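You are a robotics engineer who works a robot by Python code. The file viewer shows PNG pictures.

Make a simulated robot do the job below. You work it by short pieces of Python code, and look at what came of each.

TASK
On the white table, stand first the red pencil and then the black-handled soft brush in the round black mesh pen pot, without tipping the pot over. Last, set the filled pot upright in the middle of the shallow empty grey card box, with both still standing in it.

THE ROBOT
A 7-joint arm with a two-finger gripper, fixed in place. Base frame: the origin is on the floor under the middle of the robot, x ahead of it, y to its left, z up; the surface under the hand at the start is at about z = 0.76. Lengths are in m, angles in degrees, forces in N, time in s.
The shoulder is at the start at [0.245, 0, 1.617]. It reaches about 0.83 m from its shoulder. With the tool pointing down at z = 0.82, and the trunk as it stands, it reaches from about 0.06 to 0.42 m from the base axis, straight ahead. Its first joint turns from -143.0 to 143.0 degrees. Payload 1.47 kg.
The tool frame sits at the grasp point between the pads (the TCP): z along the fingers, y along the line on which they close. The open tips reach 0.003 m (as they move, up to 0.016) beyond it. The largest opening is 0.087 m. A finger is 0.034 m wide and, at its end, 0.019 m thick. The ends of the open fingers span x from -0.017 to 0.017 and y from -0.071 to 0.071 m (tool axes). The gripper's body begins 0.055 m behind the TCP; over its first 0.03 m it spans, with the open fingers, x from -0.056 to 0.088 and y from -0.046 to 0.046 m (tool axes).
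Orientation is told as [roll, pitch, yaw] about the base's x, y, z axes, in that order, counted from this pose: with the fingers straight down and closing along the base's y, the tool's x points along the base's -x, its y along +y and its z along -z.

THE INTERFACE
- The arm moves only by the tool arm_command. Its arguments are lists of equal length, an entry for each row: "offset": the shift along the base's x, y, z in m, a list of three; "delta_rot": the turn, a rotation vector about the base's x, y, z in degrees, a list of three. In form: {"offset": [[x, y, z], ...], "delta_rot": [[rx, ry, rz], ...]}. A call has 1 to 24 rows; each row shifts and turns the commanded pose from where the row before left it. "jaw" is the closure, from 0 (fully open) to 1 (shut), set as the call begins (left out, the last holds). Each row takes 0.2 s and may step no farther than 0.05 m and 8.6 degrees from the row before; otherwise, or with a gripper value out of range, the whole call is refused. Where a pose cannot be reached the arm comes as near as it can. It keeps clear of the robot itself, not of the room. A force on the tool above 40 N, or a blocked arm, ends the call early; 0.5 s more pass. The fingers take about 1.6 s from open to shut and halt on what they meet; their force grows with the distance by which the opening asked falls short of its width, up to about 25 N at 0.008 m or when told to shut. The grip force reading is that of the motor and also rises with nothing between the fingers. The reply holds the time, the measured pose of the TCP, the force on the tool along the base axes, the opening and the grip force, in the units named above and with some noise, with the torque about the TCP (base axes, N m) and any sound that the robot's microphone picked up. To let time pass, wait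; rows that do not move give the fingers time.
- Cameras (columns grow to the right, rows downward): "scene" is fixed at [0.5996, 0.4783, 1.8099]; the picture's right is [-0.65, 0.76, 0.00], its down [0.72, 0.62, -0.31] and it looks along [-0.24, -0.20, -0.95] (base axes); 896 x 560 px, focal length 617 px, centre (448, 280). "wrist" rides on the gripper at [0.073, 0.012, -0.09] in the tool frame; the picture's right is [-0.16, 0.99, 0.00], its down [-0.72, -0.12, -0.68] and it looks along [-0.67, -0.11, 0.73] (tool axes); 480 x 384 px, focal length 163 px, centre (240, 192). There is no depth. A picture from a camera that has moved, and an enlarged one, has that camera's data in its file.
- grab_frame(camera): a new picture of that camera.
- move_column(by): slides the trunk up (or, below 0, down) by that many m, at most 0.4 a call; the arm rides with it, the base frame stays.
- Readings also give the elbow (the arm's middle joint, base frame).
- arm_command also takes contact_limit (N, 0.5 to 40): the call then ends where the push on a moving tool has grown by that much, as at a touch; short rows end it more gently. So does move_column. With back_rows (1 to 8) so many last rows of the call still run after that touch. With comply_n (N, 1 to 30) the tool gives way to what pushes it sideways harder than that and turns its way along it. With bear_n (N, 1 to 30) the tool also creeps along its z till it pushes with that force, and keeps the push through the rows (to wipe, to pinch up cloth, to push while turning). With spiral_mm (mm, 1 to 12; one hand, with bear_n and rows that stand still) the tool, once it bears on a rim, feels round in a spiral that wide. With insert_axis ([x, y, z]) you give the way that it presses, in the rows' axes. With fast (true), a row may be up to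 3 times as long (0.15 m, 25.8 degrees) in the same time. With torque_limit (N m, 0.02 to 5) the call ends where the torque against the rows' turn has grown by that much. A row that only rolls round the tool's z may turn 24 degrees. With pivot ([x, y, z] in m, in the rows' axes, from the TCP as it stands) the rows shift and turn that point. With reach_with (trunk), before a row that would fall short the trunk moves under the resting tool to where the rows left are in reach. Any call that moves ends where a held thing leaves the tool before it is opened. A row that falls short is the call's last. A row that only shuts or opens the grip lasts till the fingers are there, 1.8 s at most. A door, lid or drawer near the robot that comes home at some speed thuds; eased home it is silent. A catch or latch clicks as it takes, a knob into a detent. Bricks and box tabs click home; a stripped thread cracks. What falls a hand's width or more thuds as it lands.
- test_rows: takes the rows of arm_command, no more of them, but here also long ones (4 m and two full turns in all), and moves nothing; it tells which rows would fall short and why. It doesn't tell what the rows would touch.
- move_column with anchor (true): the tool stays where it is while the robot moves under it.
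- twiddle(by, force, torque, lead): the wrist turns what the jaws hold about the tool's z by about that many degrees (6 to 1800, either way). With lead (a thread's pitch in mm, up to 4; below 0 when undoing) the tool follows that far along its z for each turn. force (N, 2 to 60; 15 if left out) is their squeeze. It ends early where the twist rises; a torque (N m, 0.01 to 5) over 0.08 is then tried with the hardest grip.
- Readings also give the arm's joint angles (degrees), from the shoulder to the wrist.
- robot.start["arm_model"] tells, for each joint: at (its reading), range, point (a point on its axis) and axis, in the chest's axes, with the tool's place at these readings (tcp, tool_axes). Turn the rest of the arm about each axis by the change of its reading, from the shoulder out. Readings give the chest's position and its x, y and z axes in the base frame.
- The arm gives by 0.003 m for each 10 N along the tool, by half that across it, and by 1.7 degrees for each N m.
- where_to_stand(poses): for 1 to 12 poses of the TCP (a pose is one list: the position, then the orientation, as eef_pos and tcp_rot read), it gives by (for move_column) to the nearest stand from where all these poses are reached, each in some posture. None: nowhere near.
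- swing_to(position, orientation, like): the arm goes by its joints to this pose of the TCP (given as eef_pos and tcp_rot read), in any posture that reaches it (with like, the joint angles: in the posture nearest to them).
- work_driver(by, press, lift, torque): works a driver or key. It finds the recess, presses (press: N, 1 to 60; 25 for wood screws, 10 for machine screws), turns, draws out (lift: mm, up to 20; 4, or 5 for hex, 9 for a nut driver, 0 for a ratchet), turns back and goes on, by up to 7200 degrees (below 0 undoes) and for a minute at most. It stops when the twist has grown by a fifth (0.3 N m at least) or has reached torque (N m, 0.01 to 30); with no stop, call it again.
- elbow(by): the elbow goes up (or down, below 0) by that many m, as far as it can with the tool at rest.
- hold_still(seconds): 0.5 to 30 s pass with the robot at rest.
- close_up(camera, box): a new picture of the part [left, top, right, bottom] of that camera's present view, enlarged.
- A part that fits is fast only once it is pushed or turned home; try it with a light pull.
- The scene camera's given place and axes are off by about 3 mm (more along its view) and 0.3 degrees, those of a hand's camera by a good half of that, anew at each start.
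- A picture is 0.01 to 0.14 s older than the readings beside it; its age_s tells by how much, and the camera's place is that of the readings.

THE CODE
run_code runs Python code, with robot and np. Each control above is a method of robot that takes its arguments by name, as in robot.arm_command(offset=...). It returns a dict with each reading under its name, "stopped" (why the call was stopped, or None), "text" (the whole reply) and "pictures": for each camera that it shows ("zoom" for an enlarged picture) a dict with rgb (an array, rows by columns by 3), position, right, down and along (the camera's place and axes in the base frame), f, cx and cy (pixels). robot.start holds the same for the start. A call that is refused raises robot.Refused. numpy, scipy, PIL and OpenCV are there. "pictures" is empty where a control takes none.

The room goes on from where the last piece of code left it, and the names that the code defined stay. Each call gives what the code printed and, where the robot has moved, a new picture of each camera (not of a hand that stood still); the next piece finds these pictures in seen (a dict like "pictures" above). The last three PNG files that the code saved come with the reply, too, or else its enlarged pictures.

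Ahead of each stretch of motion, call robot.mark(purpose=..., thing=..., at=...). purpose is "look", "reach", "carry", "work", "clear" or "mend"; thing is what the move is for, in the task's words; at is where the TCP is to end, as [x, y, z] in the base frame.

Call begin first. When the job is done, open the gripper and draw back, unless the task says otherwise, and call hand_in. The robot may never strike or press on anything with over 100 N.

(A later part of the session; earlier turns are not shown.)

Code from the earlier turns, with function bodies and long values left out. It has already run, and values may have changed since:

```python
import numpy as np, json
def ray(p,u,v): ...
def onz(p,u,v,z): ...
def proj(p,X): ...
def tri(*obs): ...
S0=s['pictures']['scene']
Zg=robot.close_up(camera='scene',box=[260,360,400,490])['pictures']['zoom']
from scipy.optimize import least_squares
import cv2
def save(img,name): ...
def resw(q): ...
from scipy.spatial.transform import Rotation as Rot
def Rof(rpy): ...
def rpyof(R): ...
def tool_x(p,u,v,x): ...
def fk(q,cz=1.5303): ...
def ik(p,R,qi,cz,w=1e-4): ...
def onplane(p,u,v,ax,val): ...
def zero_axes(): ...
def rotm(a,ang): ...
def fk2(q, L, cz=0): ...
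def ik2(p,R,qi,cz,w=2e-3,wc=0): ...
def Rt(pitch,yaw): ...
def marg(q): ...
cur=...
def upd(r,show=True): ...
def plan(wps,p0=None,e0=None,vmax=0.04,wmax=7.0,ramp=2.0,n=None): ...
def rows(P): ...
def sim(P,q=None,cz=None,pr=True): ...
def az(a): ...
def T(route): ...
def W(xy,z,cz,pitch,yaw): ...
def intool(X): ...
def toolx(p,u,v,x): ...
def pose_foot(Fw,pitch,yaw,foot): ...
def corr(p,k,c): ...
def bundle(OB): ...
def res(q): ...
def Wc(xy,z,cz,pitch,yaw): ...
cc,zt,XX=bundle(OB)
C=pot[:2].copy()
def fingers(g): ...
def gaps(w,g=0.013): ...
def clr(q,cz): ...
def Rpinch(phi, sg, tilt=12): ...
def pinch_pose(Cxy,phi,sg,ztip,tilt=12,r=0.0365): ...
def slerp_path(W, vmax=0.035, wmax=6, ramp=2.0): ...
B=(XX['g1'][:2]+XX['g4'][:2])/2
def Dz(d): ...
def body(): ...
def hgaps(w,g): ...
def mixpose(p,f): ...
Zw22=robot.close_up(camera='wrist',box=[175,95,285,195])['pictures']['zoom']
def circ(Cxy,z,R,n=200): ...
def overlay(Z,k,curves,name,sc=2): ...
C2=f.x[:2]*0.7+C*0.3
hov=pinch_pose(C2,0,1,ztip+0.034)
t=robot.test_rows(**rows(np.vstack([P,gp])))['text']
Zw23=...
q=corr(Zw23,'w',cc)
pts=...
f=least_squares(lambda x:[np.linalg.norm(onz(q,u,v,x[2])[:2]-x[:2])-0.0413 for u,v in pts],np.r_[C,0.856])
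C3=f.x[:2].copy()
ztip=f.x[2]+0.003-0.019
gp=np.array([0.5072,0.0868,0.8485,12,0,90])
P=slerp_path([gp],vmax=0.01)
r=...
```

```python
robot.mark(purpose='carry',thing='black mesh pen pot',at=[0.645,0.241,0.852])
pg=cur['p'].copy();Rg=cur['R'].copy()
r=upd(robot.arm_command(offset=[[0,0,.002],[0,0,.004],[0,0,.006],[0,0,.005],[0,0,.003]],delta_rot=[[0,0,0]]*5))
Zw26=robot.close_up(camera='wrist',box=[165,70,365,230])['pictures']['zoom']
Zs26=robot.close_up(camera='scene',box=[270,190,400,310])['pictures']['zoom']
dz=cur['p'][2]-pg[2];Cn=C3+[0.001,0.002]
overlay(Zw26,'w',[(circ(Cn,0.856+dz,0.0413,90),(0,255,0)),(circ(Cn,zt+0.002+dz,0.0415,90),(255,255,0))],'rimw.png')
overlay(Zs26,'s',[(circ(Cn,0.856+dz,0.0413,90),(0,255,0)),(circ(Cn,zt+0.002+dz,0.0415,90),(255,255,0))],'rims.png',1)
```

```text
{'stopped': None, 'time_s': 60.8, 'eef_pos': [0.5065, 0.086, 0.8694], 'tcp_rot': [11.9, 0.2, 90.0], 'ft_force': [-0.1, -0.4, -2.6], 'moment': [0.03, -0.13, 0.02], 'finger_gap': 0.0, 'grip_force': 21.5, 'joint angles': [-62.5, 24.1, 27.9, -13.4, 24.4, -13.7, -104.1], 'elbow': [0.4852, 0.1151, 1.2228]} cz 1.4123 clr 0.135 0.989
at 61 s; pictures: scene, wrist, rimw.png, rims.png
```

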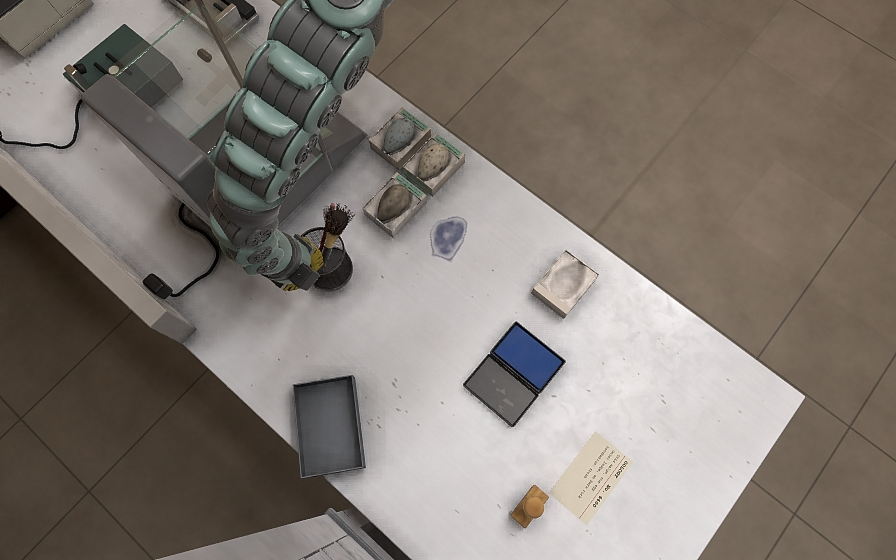

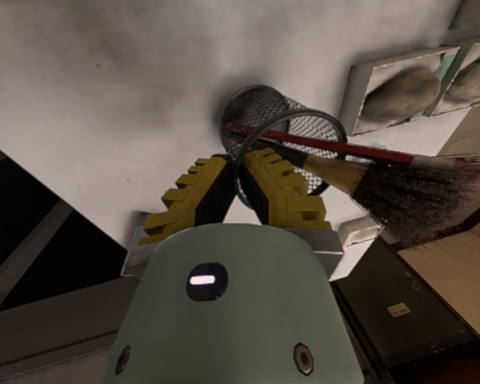

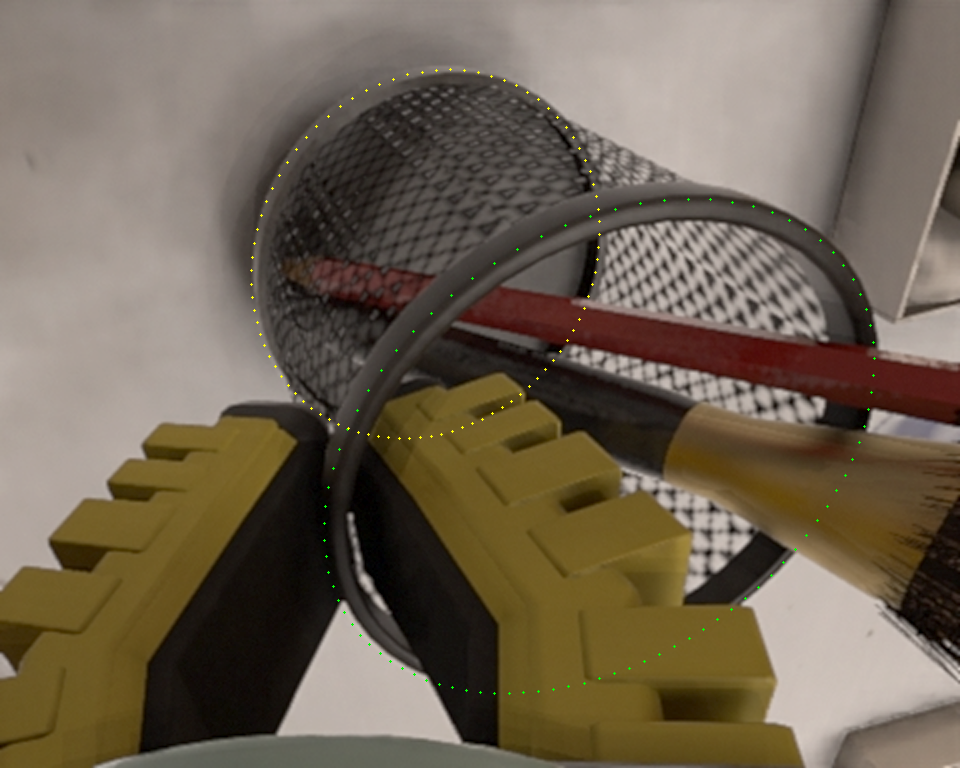

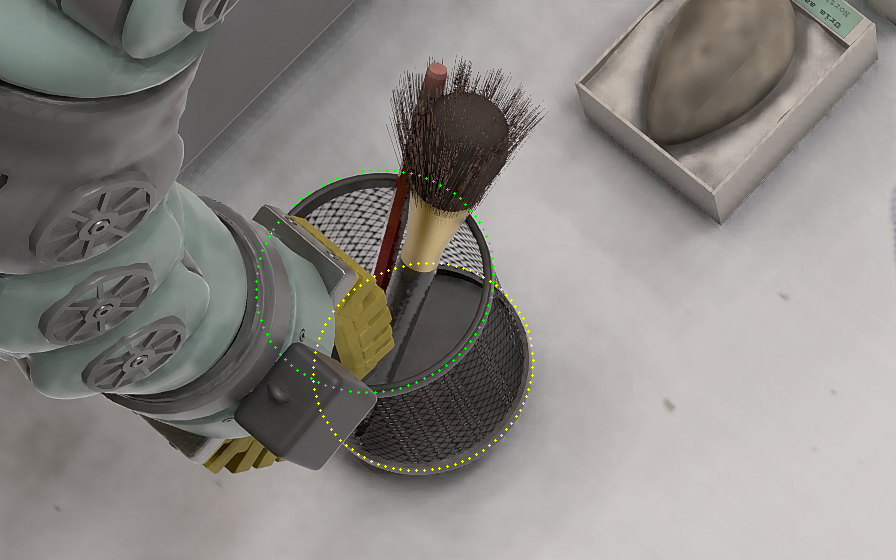

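```python
def carry(psi,hb,n=24):
    k=np.arange(n)+0.5;v=np.minimum(1,np.minimum(k,n-k)/4);u=np.r_[0,np.cumsum(v)];u/=u[-1]
    out=[]
    for ui in u:
        Rz=Rot.from_euler('z',psi*ui,degrees=True).as_matrix()
        c=np.r_[Cn+(B-Cn)*ui,0];w=min(1,ui/0.65);w=w*(2-w)*0.6+0.4*w*w*(3-2*w)
        p=c+Rz@(cur['p']-np.r_[Cn,0])+[0,0,(hb-dz)*w]
        out.append(np.r_[p,rpyof(Rz@cur['R'])])
    return np.array(out)
for psi,hb in ((-120,0.06),(-125,0.06),(-125,0.07),(-130,0.07)):
    P=carry(psi,hb);t=robot.test_rows(**rows(P))['text'];print(psi,hb,t[:150])
    if t.startswith('every'): break
print(P[::4])
if t.startswith('every'):
    robot.mark(purpose='carry',thing='black mesh pen pot',at=(P[-1,:3]-[0,0,hb-0.002]).round(3).tolist())
    r=upd(robot.arm_command(**rows(P)))
    Zw27=robot.close_up(camera='wrist',box=[150,30,370,230])['pictures']['zoom']
    Zs27=robot.close_up(camera='scene',box=[250,350,410,490])['pictures']['zoom']
```

```text
-120 0.06 every row is in reach
[[  0.5065   0.086    0.8694  11.9      0.2     90.    ]
 [  0.525    0.0967   0.8775  11.9      0.2     78.    ]
 [  0.5572   0.1198   0.8942  11.9      0.2     54.    ]
 [  0.5842   0.147    0.907   11.9      0.2     30.    ]
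 [  0.6082   0.1801   0.9105  11.9      0.2      6.    ]
 [  0.6318   0.22     0.9105  11.9      0.2    -18.    ]
 [  0.6443   0.2423   0.9105  11.9      0.2    -30.    ]]
{'stopped': None, 'time_s': 66.0, 'eef_pos': [0.6437, 0.2423, 0.9112], 'tcp_rot': [12.0, 0.3, -30.2], 'ft_force': [0.9, 0.1, -1.5], 'moment': [-0.06, 0.03, 0.0], 'finger_gap': 0.0, 'grip_force': 22.1, 'joint angles': [-43.7, 21.1, 9.3, -0.8, 18.8, -17.6, 47.6], 'elbow': [0.5011, 0.1503, 1.2105]} cz 1.4128 clr 0.242 1.029
at 66 s; pictures: scene, wrist, 291_zoom.png, 292_zoom.png
```

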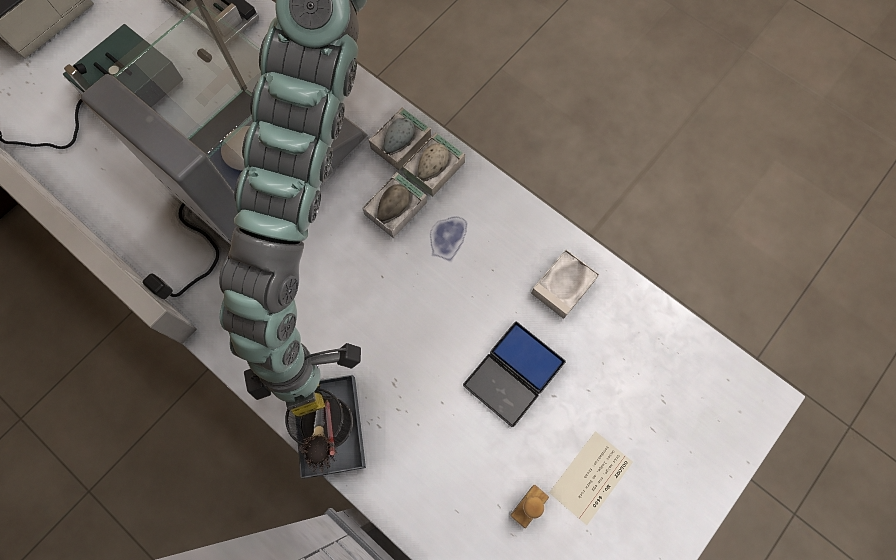

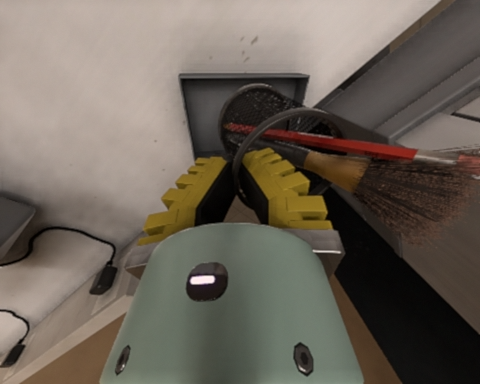

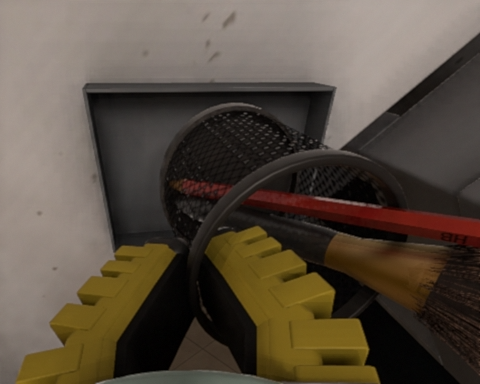

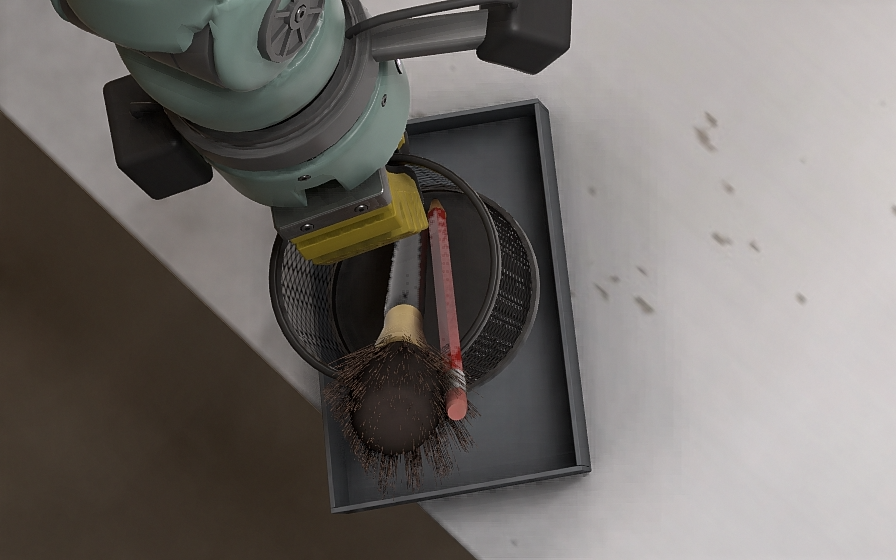

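```python
q=corr(Zs27,'s',cc);dz2=cur['p'][2]-pg[2]
bp=[(485,197),(515,218),(533,252),(540,285),(535,320),(515,358),(480,385)]
rp=[(410,155),(450,170),(485,203),(501,255),(496,300),(475,338),(270,280),(275,240),(280,325),(305,360),(335,380)]
fb=least_squares(lambda x:[np.linalg.norm(onz(q,u,v,zt+0.002+dz2)[:2]-x)-0.0415 for u,v in bp],B);print('base',fb.x,np.round(fb.fun,4))
fr=least_squares(lambda x:[np.linalg.norm(onz(q,u,v,0.856+dz2)[:2]-x)-0.0413 for u,v in rp],B);print('rim',fr.x,np.round(fr.fun,4))
Zgc=corr(Zg,'s',cc)
cor=np.array([onz(Zgc,u,v,0.791) for u,v in[(288,107),(545,64),(598,461),(322,508)]]);print(cor,cor.mean(0));B=cor.mean(0)[:2]
print('edges',np.linalg.norm(np.roll(cor,-1,0)-cor,axis=1))
print('now',[onz(q,u,v,0.791) for u,v in[(538,99),(589,468),(331,511)]])
cur_c=np.array([cor[(i+1)%4]*t+cor[i]*(1-t) for i in range(4) for t in np.linspace(0,1,25)])
overlay(Zw27,'w',[(circ(fr.x,0.856+dz2,0.0413,90),(0,255,0)),(circ(fb.x,zt+0.002+dz2,0.0415,90),(255,255,0)),(cur_c,(255,0,255))],'rimw.png')
overlay(Zs27,'s',[(circ(fr.x,0.856+dz2,0.0413,90),(0,255,0)),(circ(fb.x,zt+0.002+dz2,0.0415,90),(255,255,0)),(cur_c,(255,0,255))],'rims.png',1)
print('offset',B-fb.x)
```

```text
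base [0.6613 0.2779] [-0.0006  0.0002 -0.0003  0.0002  0.0003  0.0003 -0.0008]
rim [0.6612 0.2782] [-0.0004 -0.0005  0.     -0.0001  0.0001 -0.0004 -0.0003  0.0002 -0.0004
 -0.0003 -0.0002]
[[0.6551 0.1862 0.791 ]
 [0.579  0.2497 0.791 ]
 [0.673  0.365  0.791 ]
 [0.7508 0.2995 0.791 ]] [0.6645 0.2751 0.791 ]
edges [0.0991 0.1487 0.1018 0.1483]
now [array([0.5789, 0.2495, 0.791 ]), array([0.6725, 0.3655, 0.791 ]), array([0.7506, 0.2993, 0.791 ])]
offset [ 0.0031 -0.0029]
at 66 s; pictures: rimw.png, rims.png
```

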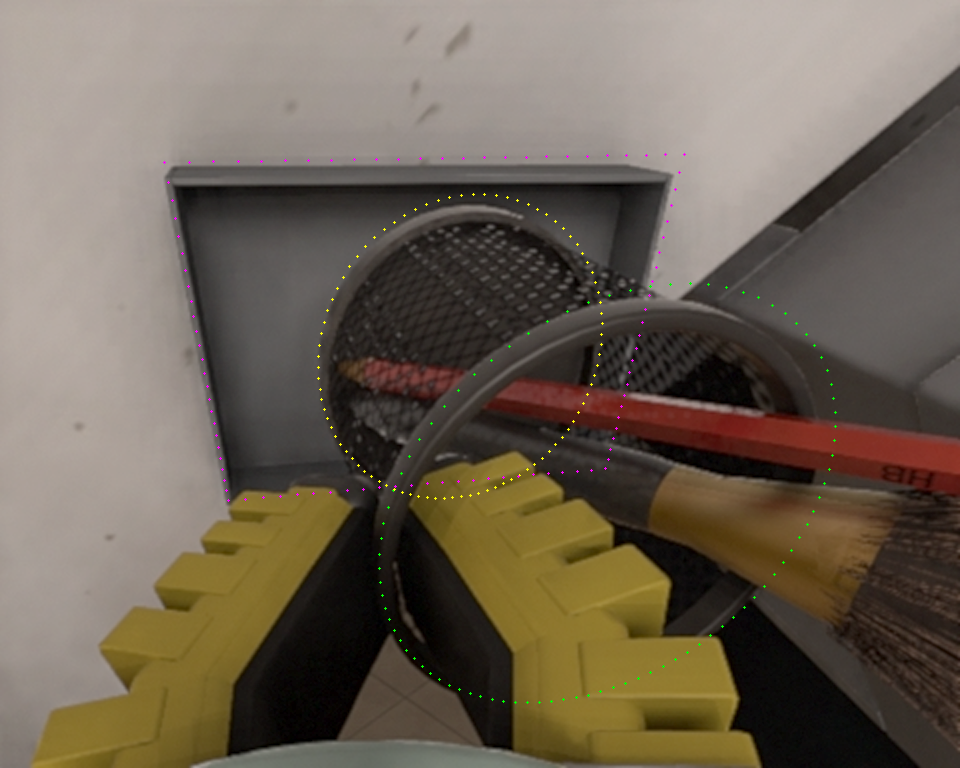

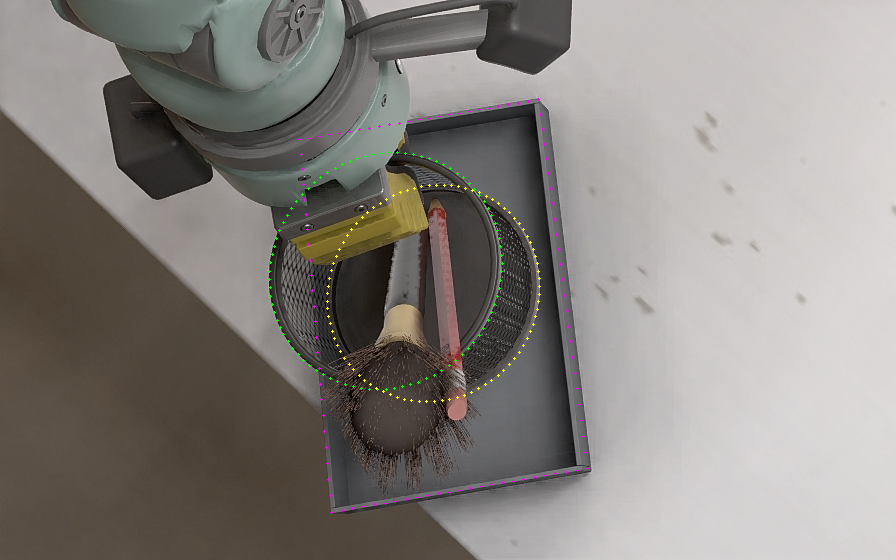

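```python
sh=np.array([0.0036,-0.0032])
for extra in (0.0,0.008,0.014):
    print(extra,robot.test_rows(offset=[[sh[0],sh[1],0],[0,0,-extra]],delta_rot=[[0,0,0]]*2)['text'][:150])
robot.mark(purpose='carry',thing='black mesh pen pot',at=[0.647,0.239,0.852])
off=[[sh[0]*k,sh[1]*k,0] for k in (0.3,0.4,0.3)]
r=upd(robot.arm_command(offset=off,delta_rot=[[0,0,0]]*3))
Zs28=robot.close_up(camera='scene',box=[250,350,410,490])['pictures']['zoom']
if r['stopped'] is None and np.linalg.norm(cur['p'][:2]-[0.6473,0.2391])<0.0025:
    r=upd(robot.move_column(by=-0.051,contact_limit=3))
    Zw29=robot.close_up(camera='wrist',box=[150,30,370,230])['pictures']['zoom']
    Zs29=robot.close_up(camera='scene',box=[250,350,410,490])['pictures']['zoom']
```

```text
0.0 every row is in reach
0.008 every row is in reach
0.014 would fall short: row 2 (row 2: the arm can't take that pose from this posture; short by 0.008 m and 0.0 degrees; the last pose is in reach with the t
{'stopped': None, 'time_s': 67.7, 'eef_pos': [0.6477, 0.2408, 0.9126], 'tcp_rot': [11.9, 0.4, -30.1], 'ft_force': [-0.1, 0.1, -0.7], 'moment': [-0.03, 0.01, 0.0], 'finger_gap': 0.0, 'grip_force': 21.7, 'joint angles': [-40.1, 20.9, 7.5, -0.1, 16.8, -18.0, 48.7], 'elbow': [0.5021, 0.1479, 1.2081]} cz 1.4128 clr 0.237 1.031
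{'stopped': None, 'time_s': 71.4, 'eef_pos': [0.6478, 0.2408, 0.8602], 'tcp_rot': [12.0, 0.3, -30.0], 'ft_force': [-0.1, 0.9, -2.2], 'moment': [-0.05, 0.04, -0.03], 'finger_gap': 0.0, 'grip_force': 21.4, 'joint angles': [-38.5, 20.8, 6.5, -0.1, 15.8, -17.9, 49.1], 'elbow': [0.5043, 0.1455, 1.1585]} cz 1.3631 clr 0.204 0.978
at 71 s; pictures: scene, wrist, 298_zoom.png, 300_zoom.png, 301_zoom.png
```

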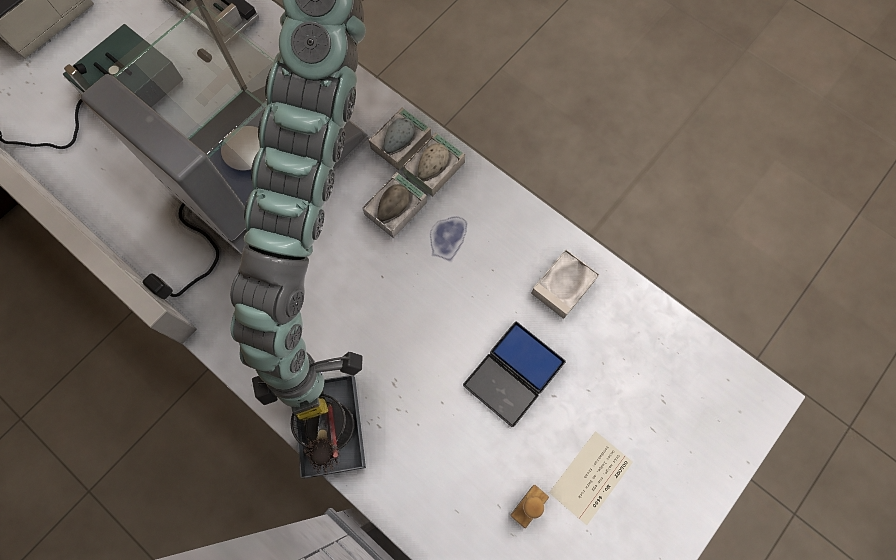

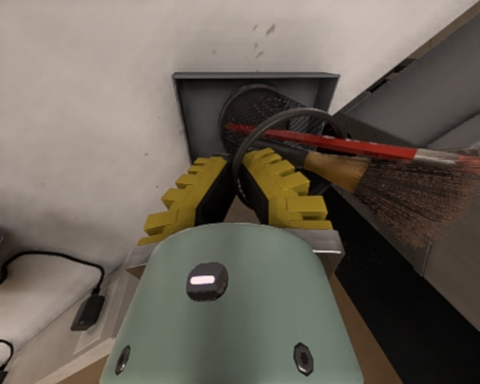

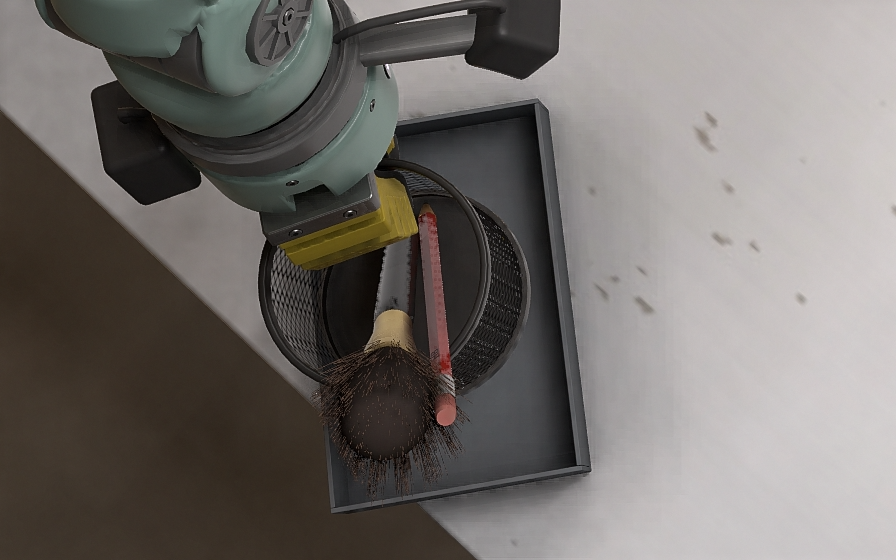

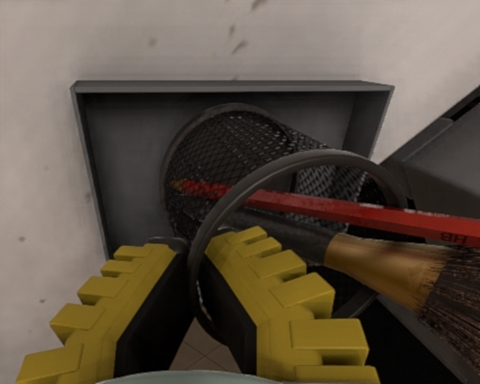

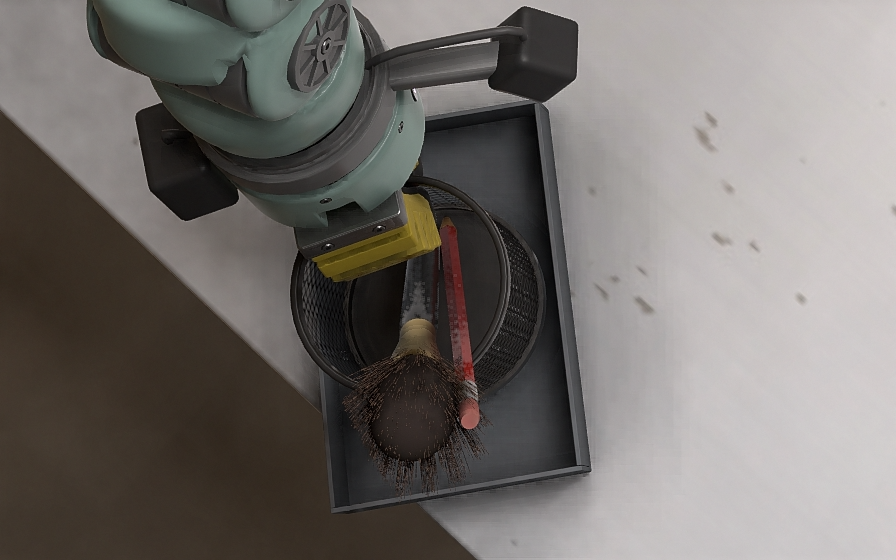

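```python
q=corr(Zs29,'s',cc);dz2=cur['p'][2]-pg[2]
bp=[(500,217),(525,242),(541,275),(546,305),(540,338),(520,372),(490,396)]
fb=least_squares(lambda x:[np.linalg.norm(onz(q,u,v,zt+0.002+dz2)[:2]-x)-0.0415 for u,v in bp],B);print('base',fb.x,B-fb.x,np.round(fb.fun,4))
r=upd(robot.move_column(by=-0.009,contact_limit=2.5))
print(r['text'][:400])
```

```text
base [0.6657 0.2751] [-0.0012 -0.0001] [ 0.0003 -0.0004 -0.0004  0.0002  0.0004  0.0001 -0.0003]
{'stopped': 'the force on the tool changed by as much as was asked; the commanded pose is now the measured one', 'time_s': 72.7, 'eef_pos': [0.6462, 0.238, 0.8548], 'tcp_rot': [11.8, 0.3, -30.1], 'ft_force': [0.2, 0.1, -1.8], 'moment': [-0.06, 0.03, 0.01], 'finger_gap': 0.0, 'grip_force': 21.9, 'joint angles': [-42.2, 20.8, 8.8, 0.0, 18.2, -18.2, 47.8], 'elbow': [0.5035, 0.148, 1.1489]} cz 1.3549 clr 0.202 0.974
time_s: 72.7
eef_pos: [0.6462, 0.238, 0.8548]
tcp_rot: [11.8, 0.3, -30.1]
ft_force: [0.2, 0.1, -1.8]
moment: [-0.06, 0.03, 0.01]
finger_gap: 0.0
grip_force: 21.9
joint angles: [-42.2, 20.8, 8.8, 0.0, 18.2, -18.2, 47.8]
elbow: [0.5035, 0.148, 1.1489]
trunk travel left (down, up): [-0.732, 0.508]
chest position: [-0.0001, -0.0006, 1.3549]
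chest axes: [[1.0, -0.0002, -0.0001], [0.0002, 1.0, -0.0002],
at 73 s; pictures: scene, wrist
```

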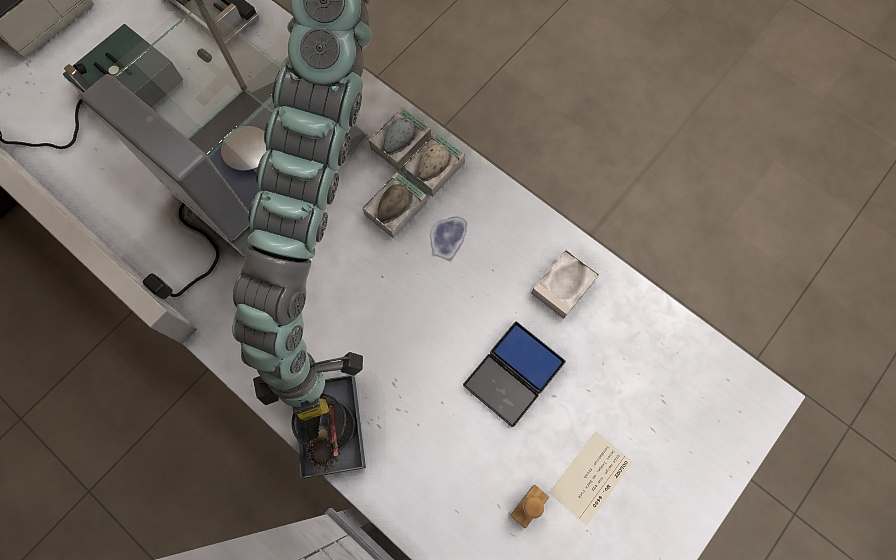

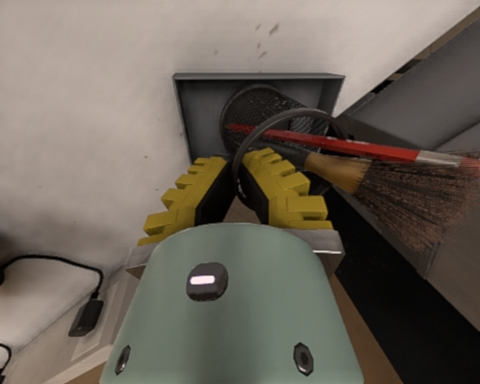

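```python
r=upd(robot.arm_command(offset=[[0,0,-0.001],[0,0,-0.001],[0,0,-0.0005],[0,0,0],[0,0,0],[0,0,0]],delta_rot=[[0,0,0]]*6))
print(r['text'][:300])
Zs30=robot.close_up(camera='scene',box=[250,350,410,490])['pictures']['zoom']
```

```text
{'stopped': None, 'time_s': 74.1, 'eef_pos': [0.6488, 0.2411, 0.8531], 'tcp_rot': [12.0, 0.3, -30.2], 'ft_force': [-0.6, 0.1, 4.6], 'moment': [-0.08, 0.07, 0.02], 'finger_gap': 0.0002, 'grip_force': 22.2, 'joint angles': [-33.7, 21.7, 3.7, -1.5, 12.8, -16.7, 50.0], 'elbow': [0.5103, 0.1463, 1.1539]} cz 1.3568 clr 0.202 0.970
time_s: 74.1
eef_pos: [0.6488, 0.2411, 0.8531]
tcp_rot: [12.0, 0.3, -30.2]
ft_force: [-0.6, 0.1, 4.6]
mean force: [-0.62, -0.06, 3.57]
moment: [-0.08, 0.07, 0.02]
finger_gap: 0.0002
grip_force: 22.2
joint angles: [-33.7, 21.7, 3.7, -1.5, 12.8, -16.7, 50.0]
elbow: [0.5103, 0.1463, 1.1539]
joints allo
at 74 s; pictures: scene, wrist, 306_zoom.png
```

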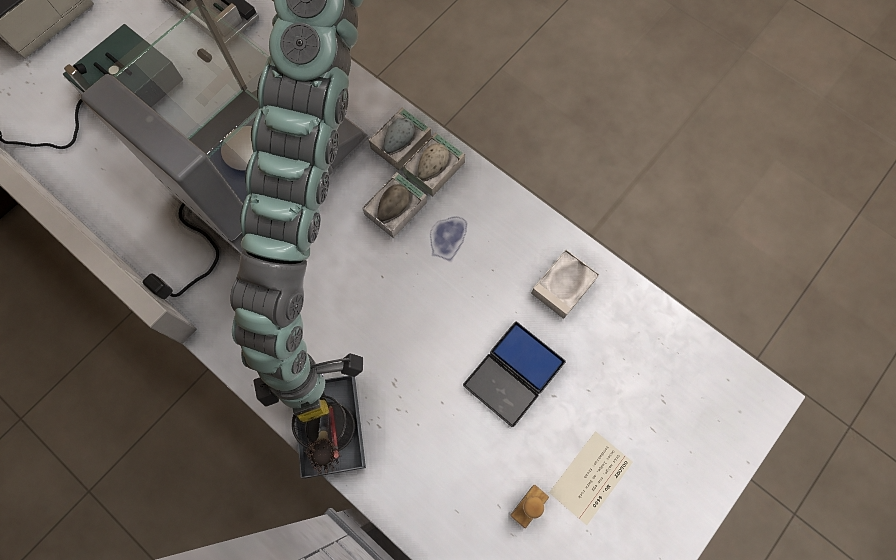

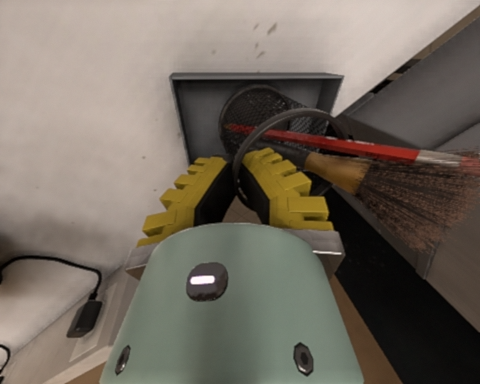

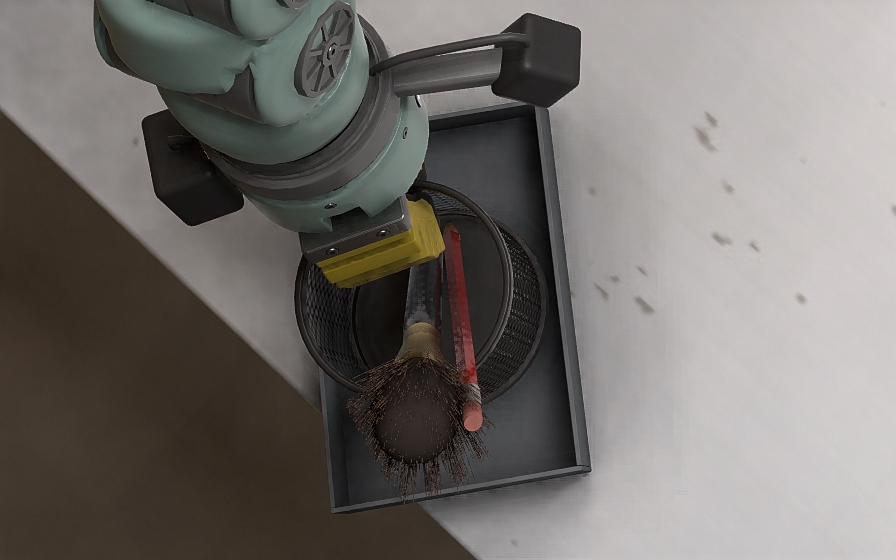

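```python
p0=cur['p'].copy();e0=cur['e'].copy()
end=np.r_[p0+np.r_[0.06*az(-130),0.115],e0]
robot.mark(purpose='clear',thing='black mesh pen pot',at=end[:3].round(3).tolist())
r=upd(robot.arm_command(offset=[[0,0,0]],delta_rot=[[0,0,0]],jaw=0.76))
Zw31=robot.close_up(camera='wrist',box=[150,30,370,230])['pictures']['zoom']
P=plan([np.r_[p0+[0,0,0.03],e0],np.r_[p0+np.r_[0.012*az(-130),0.058],e0],end],vmax=0.016,ramp=2.5)
t=robot.test_rows(**rows(P))['text'];print(len(P),t);print(P[:,:3])
```

```text
{'stopped': None, 'time_s': 75.9, 'eef_pos': [0.6479, 0.2408, 0.8533], 'tcp_rot': [12.0, 0.3, -30.2], 'ft_force': [0.0, 0.2, -0.3], 'moment': [-0.02, 0.01, -0.02], 'finger_gap': 0.0231, 'grip_force': 5.1, 'joint angles': [-34.1, 22.2, 4.0, -2.3, 13.2, -16.2, 49.3], 'elbow': [0.5121, 0.1476, 1.1576]} cz 1.3568 clr 0.207 0.971
12 every row is in reach
[[0.6479 0.2408 0.8533]
 [0.6481 0.2409 0.8564]
 [0.6486 0.241  0.8659]
 [0.6488 0.2411 0.8817]
 [0.6463 0.2382 0.8968]
 [0.6413 0.2322 0.9105]
 [0.6361 0.2259 0.924 ]
 [0.6301 0.2189 0.9368]
 [0.6236 0.211  0.9488]
 [0.6164 0.2025 0.9599]
 [0.6118 0.197  0.9661]
 [0.6102 0.1951 0.9681]]
at 76 s; pictures: scene, wrist, 309_zoom.png
```

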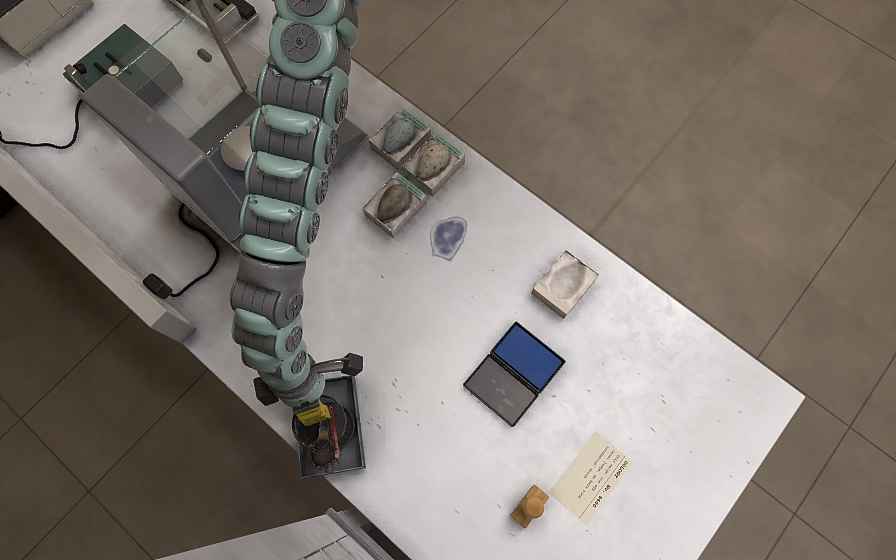

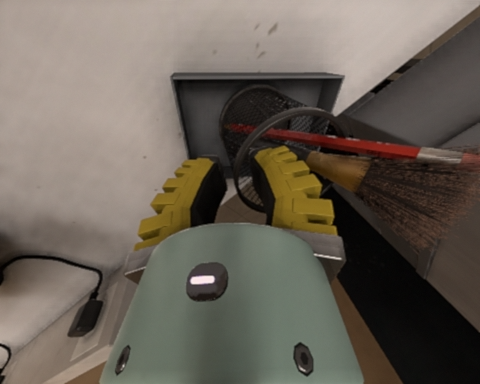

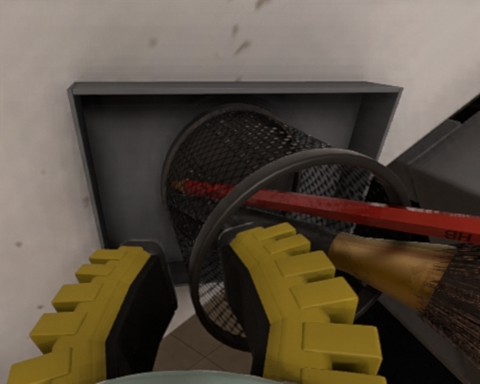

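```python
r=upd(robot.arm_command(**rows(P[:8])))
if r['stopped'] is None:
    r=upd(robot.arm_command(**rows(P[7:]),jaw=0))
Zw32=robot.close_up(camera='wrist',box=[190,50,400,230])['pictures']['zoom']
Zs32=robot.close_up(camera='scene',box=[250,350,410,490])['pictures']['zoom']
Sf=robot.grab_frame(camera='scene')['pictures']['scene']
```

```text
{'stopped': None, 'time_s': 78.7, 'eef_pos': [0.6288, 0.218, 0.9337], 'tcp_rot': [12.0, 0.3, -30.3], 'ft_force': [0.5, -0.5, -0.5], 'moment': [0.02, -0.03, 0.0], 'finger_gap': 0.0231, 'grip_force': 4.9, 'joint angles': [-46.2, 34.2, 17.7, -16.9, 4.5, -8.4, 37.2], 'elbow': [0.5276, 0.1448, 1.2797]} cz 1.3605 clr 0.244 1.053
{'stopped': None, 'time_s': 80.0, 'eef_pos': [0.6164, 0.2003, 0.9555], 'tcp_rot': [11.9, 0.5, -30.0], 'ft_force': [-0.3, -0.6, -0.3], 'moment': [0.0, 0.02, 0.03], 'finger_gap': 0.0871, 'grip_force': 0.1, 'joint angles': [-64.1, 37.5, 35.8, -15.8, -20.1, -10.5, 40.2], 'elbow': [0.5072, 0.1275, 1.2928]} cz 1.3557 clr 0.231 1.075
  ! out of reach, approached as far as the arm can: row 3 (row 3: joint 2, 3, 4 at its end (1 is at the shoulder); short by 0.011 m and 0.0 degrees)
at 80 s; pictures: scene, wrist, 314_zoom.png, 315_zoom.png
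```

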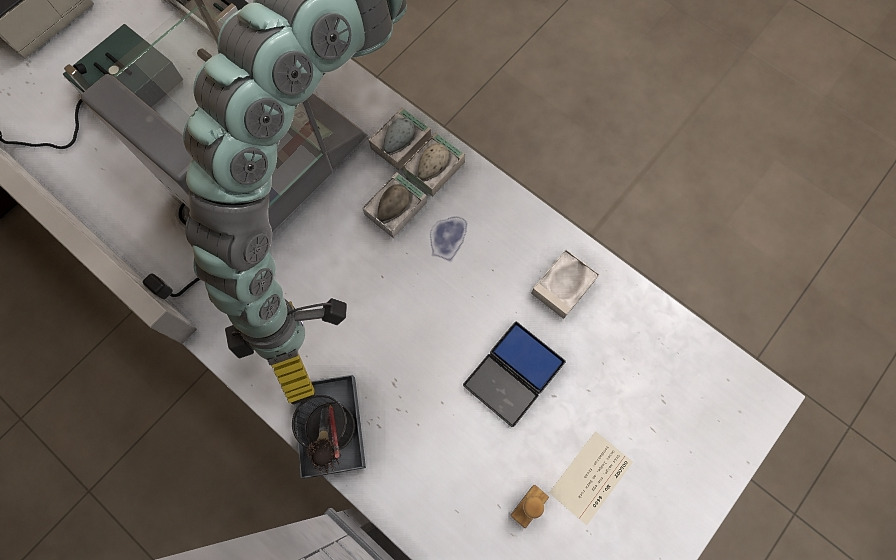

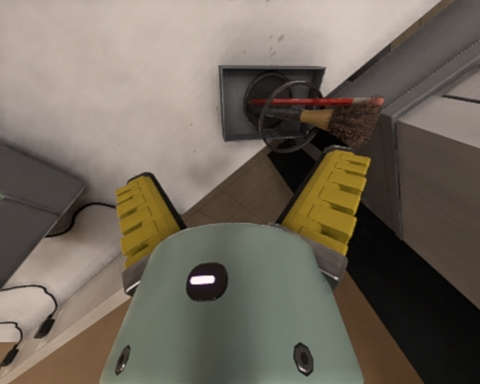

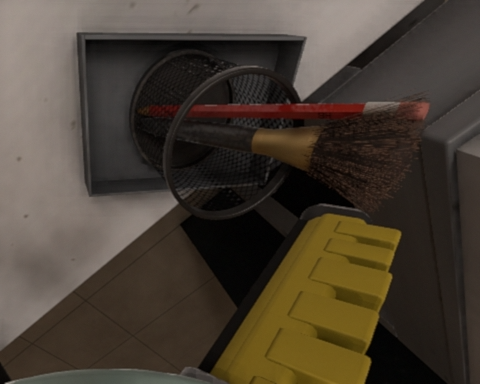

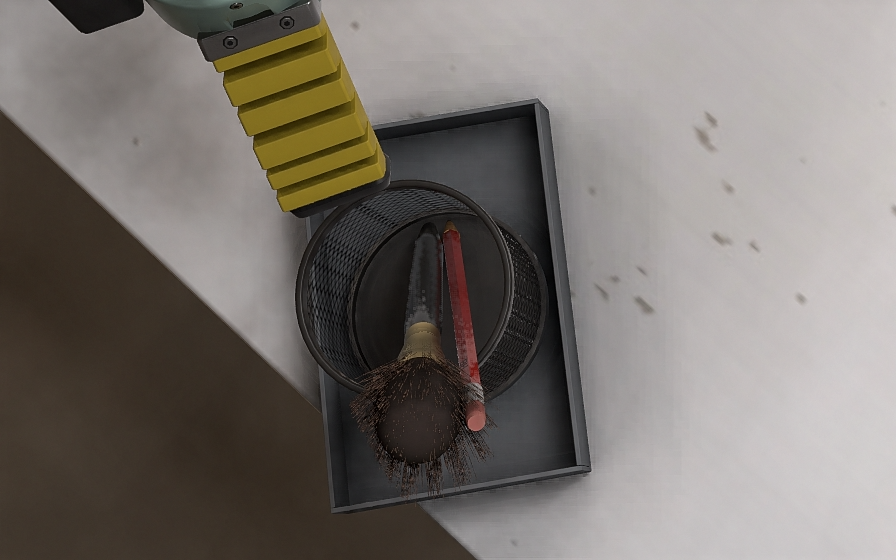

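```python
robot.mark(purpose='clear',thing='black mesh pen pot',at=(cur['p']+[0,0,0.06]).round(3).tolist())
r=upd(robot.move_column(by=0.06))
Zs33=robot.close_up(camera='scene',box=[250,350,410,490])['pictures']['zoom']
Sf=robot.grab_frame(camera='scene')['pictures']['scene']
q=corr(Zs33,'s',cc)
rp=[(400,180),(460,197),(500,237),(514,285),(505,330),(296,290),(305,245),(340,202),(305,340),(330,375)]
fr=least_squares(lambda x:[np.linalg.norm(onz(q,u,v,0.858)[:2]-x)-0.0413 for u,v in rp],B);print('rim',fr.x,'off middle',fr.x-B,np.round(fr.fun,4))
bp=[(505,224),(530,250),(545,283),(549,310),(541,345),(520,378),(492,400)]
fb=least_squares(lambda x:[np.linalg.norm(onz(q,u,v,zt+0.004)[:2]-x)-0.0415 for u,v in bp],B);print('base',fb.x,'off middle',fb.x-B)
d=np.abs(cv2.GaussianBlur(Sf['rgb'].astype(float),(0,0),1)-cv2.GaussianBlur(S0['rgb'].astype(float),(0,0),1)).max(2)
save(np.clip(d*4,0,255),'diff.png');save(Zs33['rgb'],'final.png')
```

```text
{'stopped': None, 'time_s': 81.4, 'eef_pos': [0.6154, 0.2014, 1.0151], 'tcp_rot': [11.9, 0.5, -30.0], 'ft_force': [-0.1, 0.7, -0.1], 'moment': [0.01, 0.02, 0.0], 'finger_gap': 0.0871, 'grip_force': 0.2, 'joint angles': [-65.0, 37.4, 36.2, -15.5, -19.4, -10.7, 39.4], 'elbow': [0.5086, 0.1265, 1.3524]} cz 1.416 clr 0.243 1.135
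rim [0.6661 0.2756] off middle [0.0016 0.0005] [ 0.     -0.0016 -0.0008  0.0004  0.0006 -0.0005  0.0008  0.0008 -0.0008
 -0.0008]
base [0.6666 0.2758] off middle [0.0021 0.0007]
at 81 s; pictures: scene, wrist, diff.png, final.png
```

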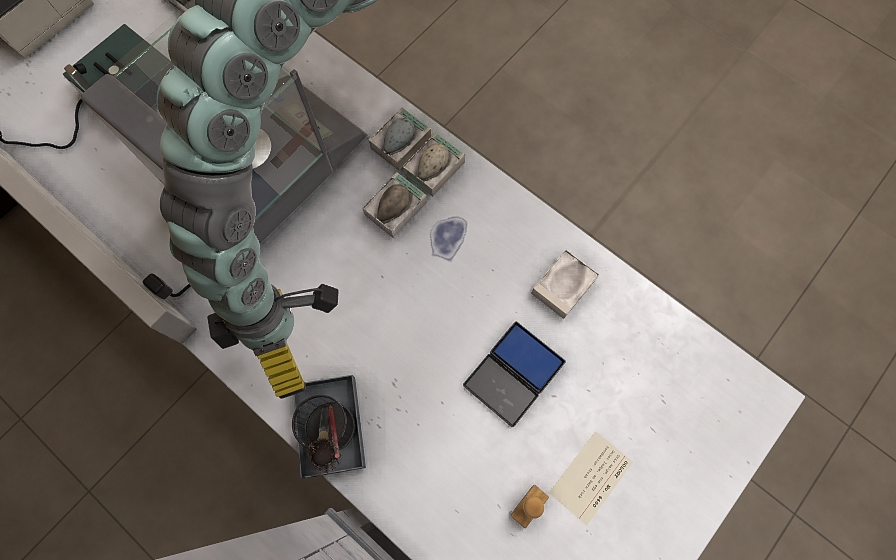

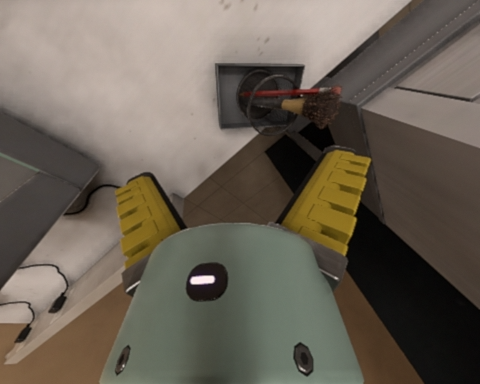

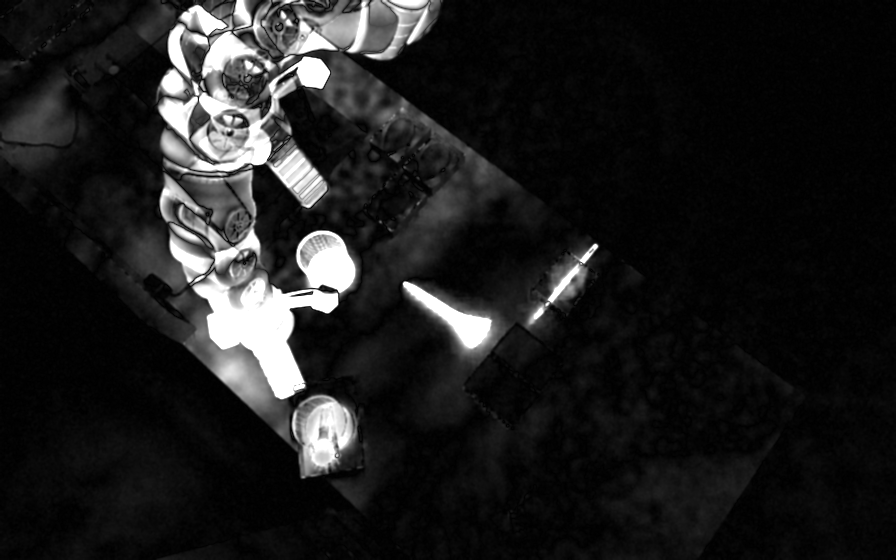

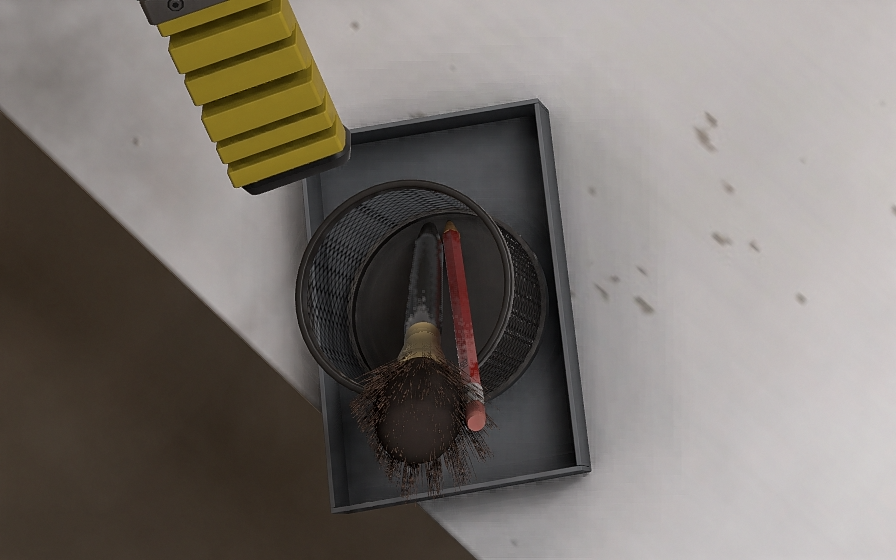

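Request:
hand_in()

```text
Handed in.
```

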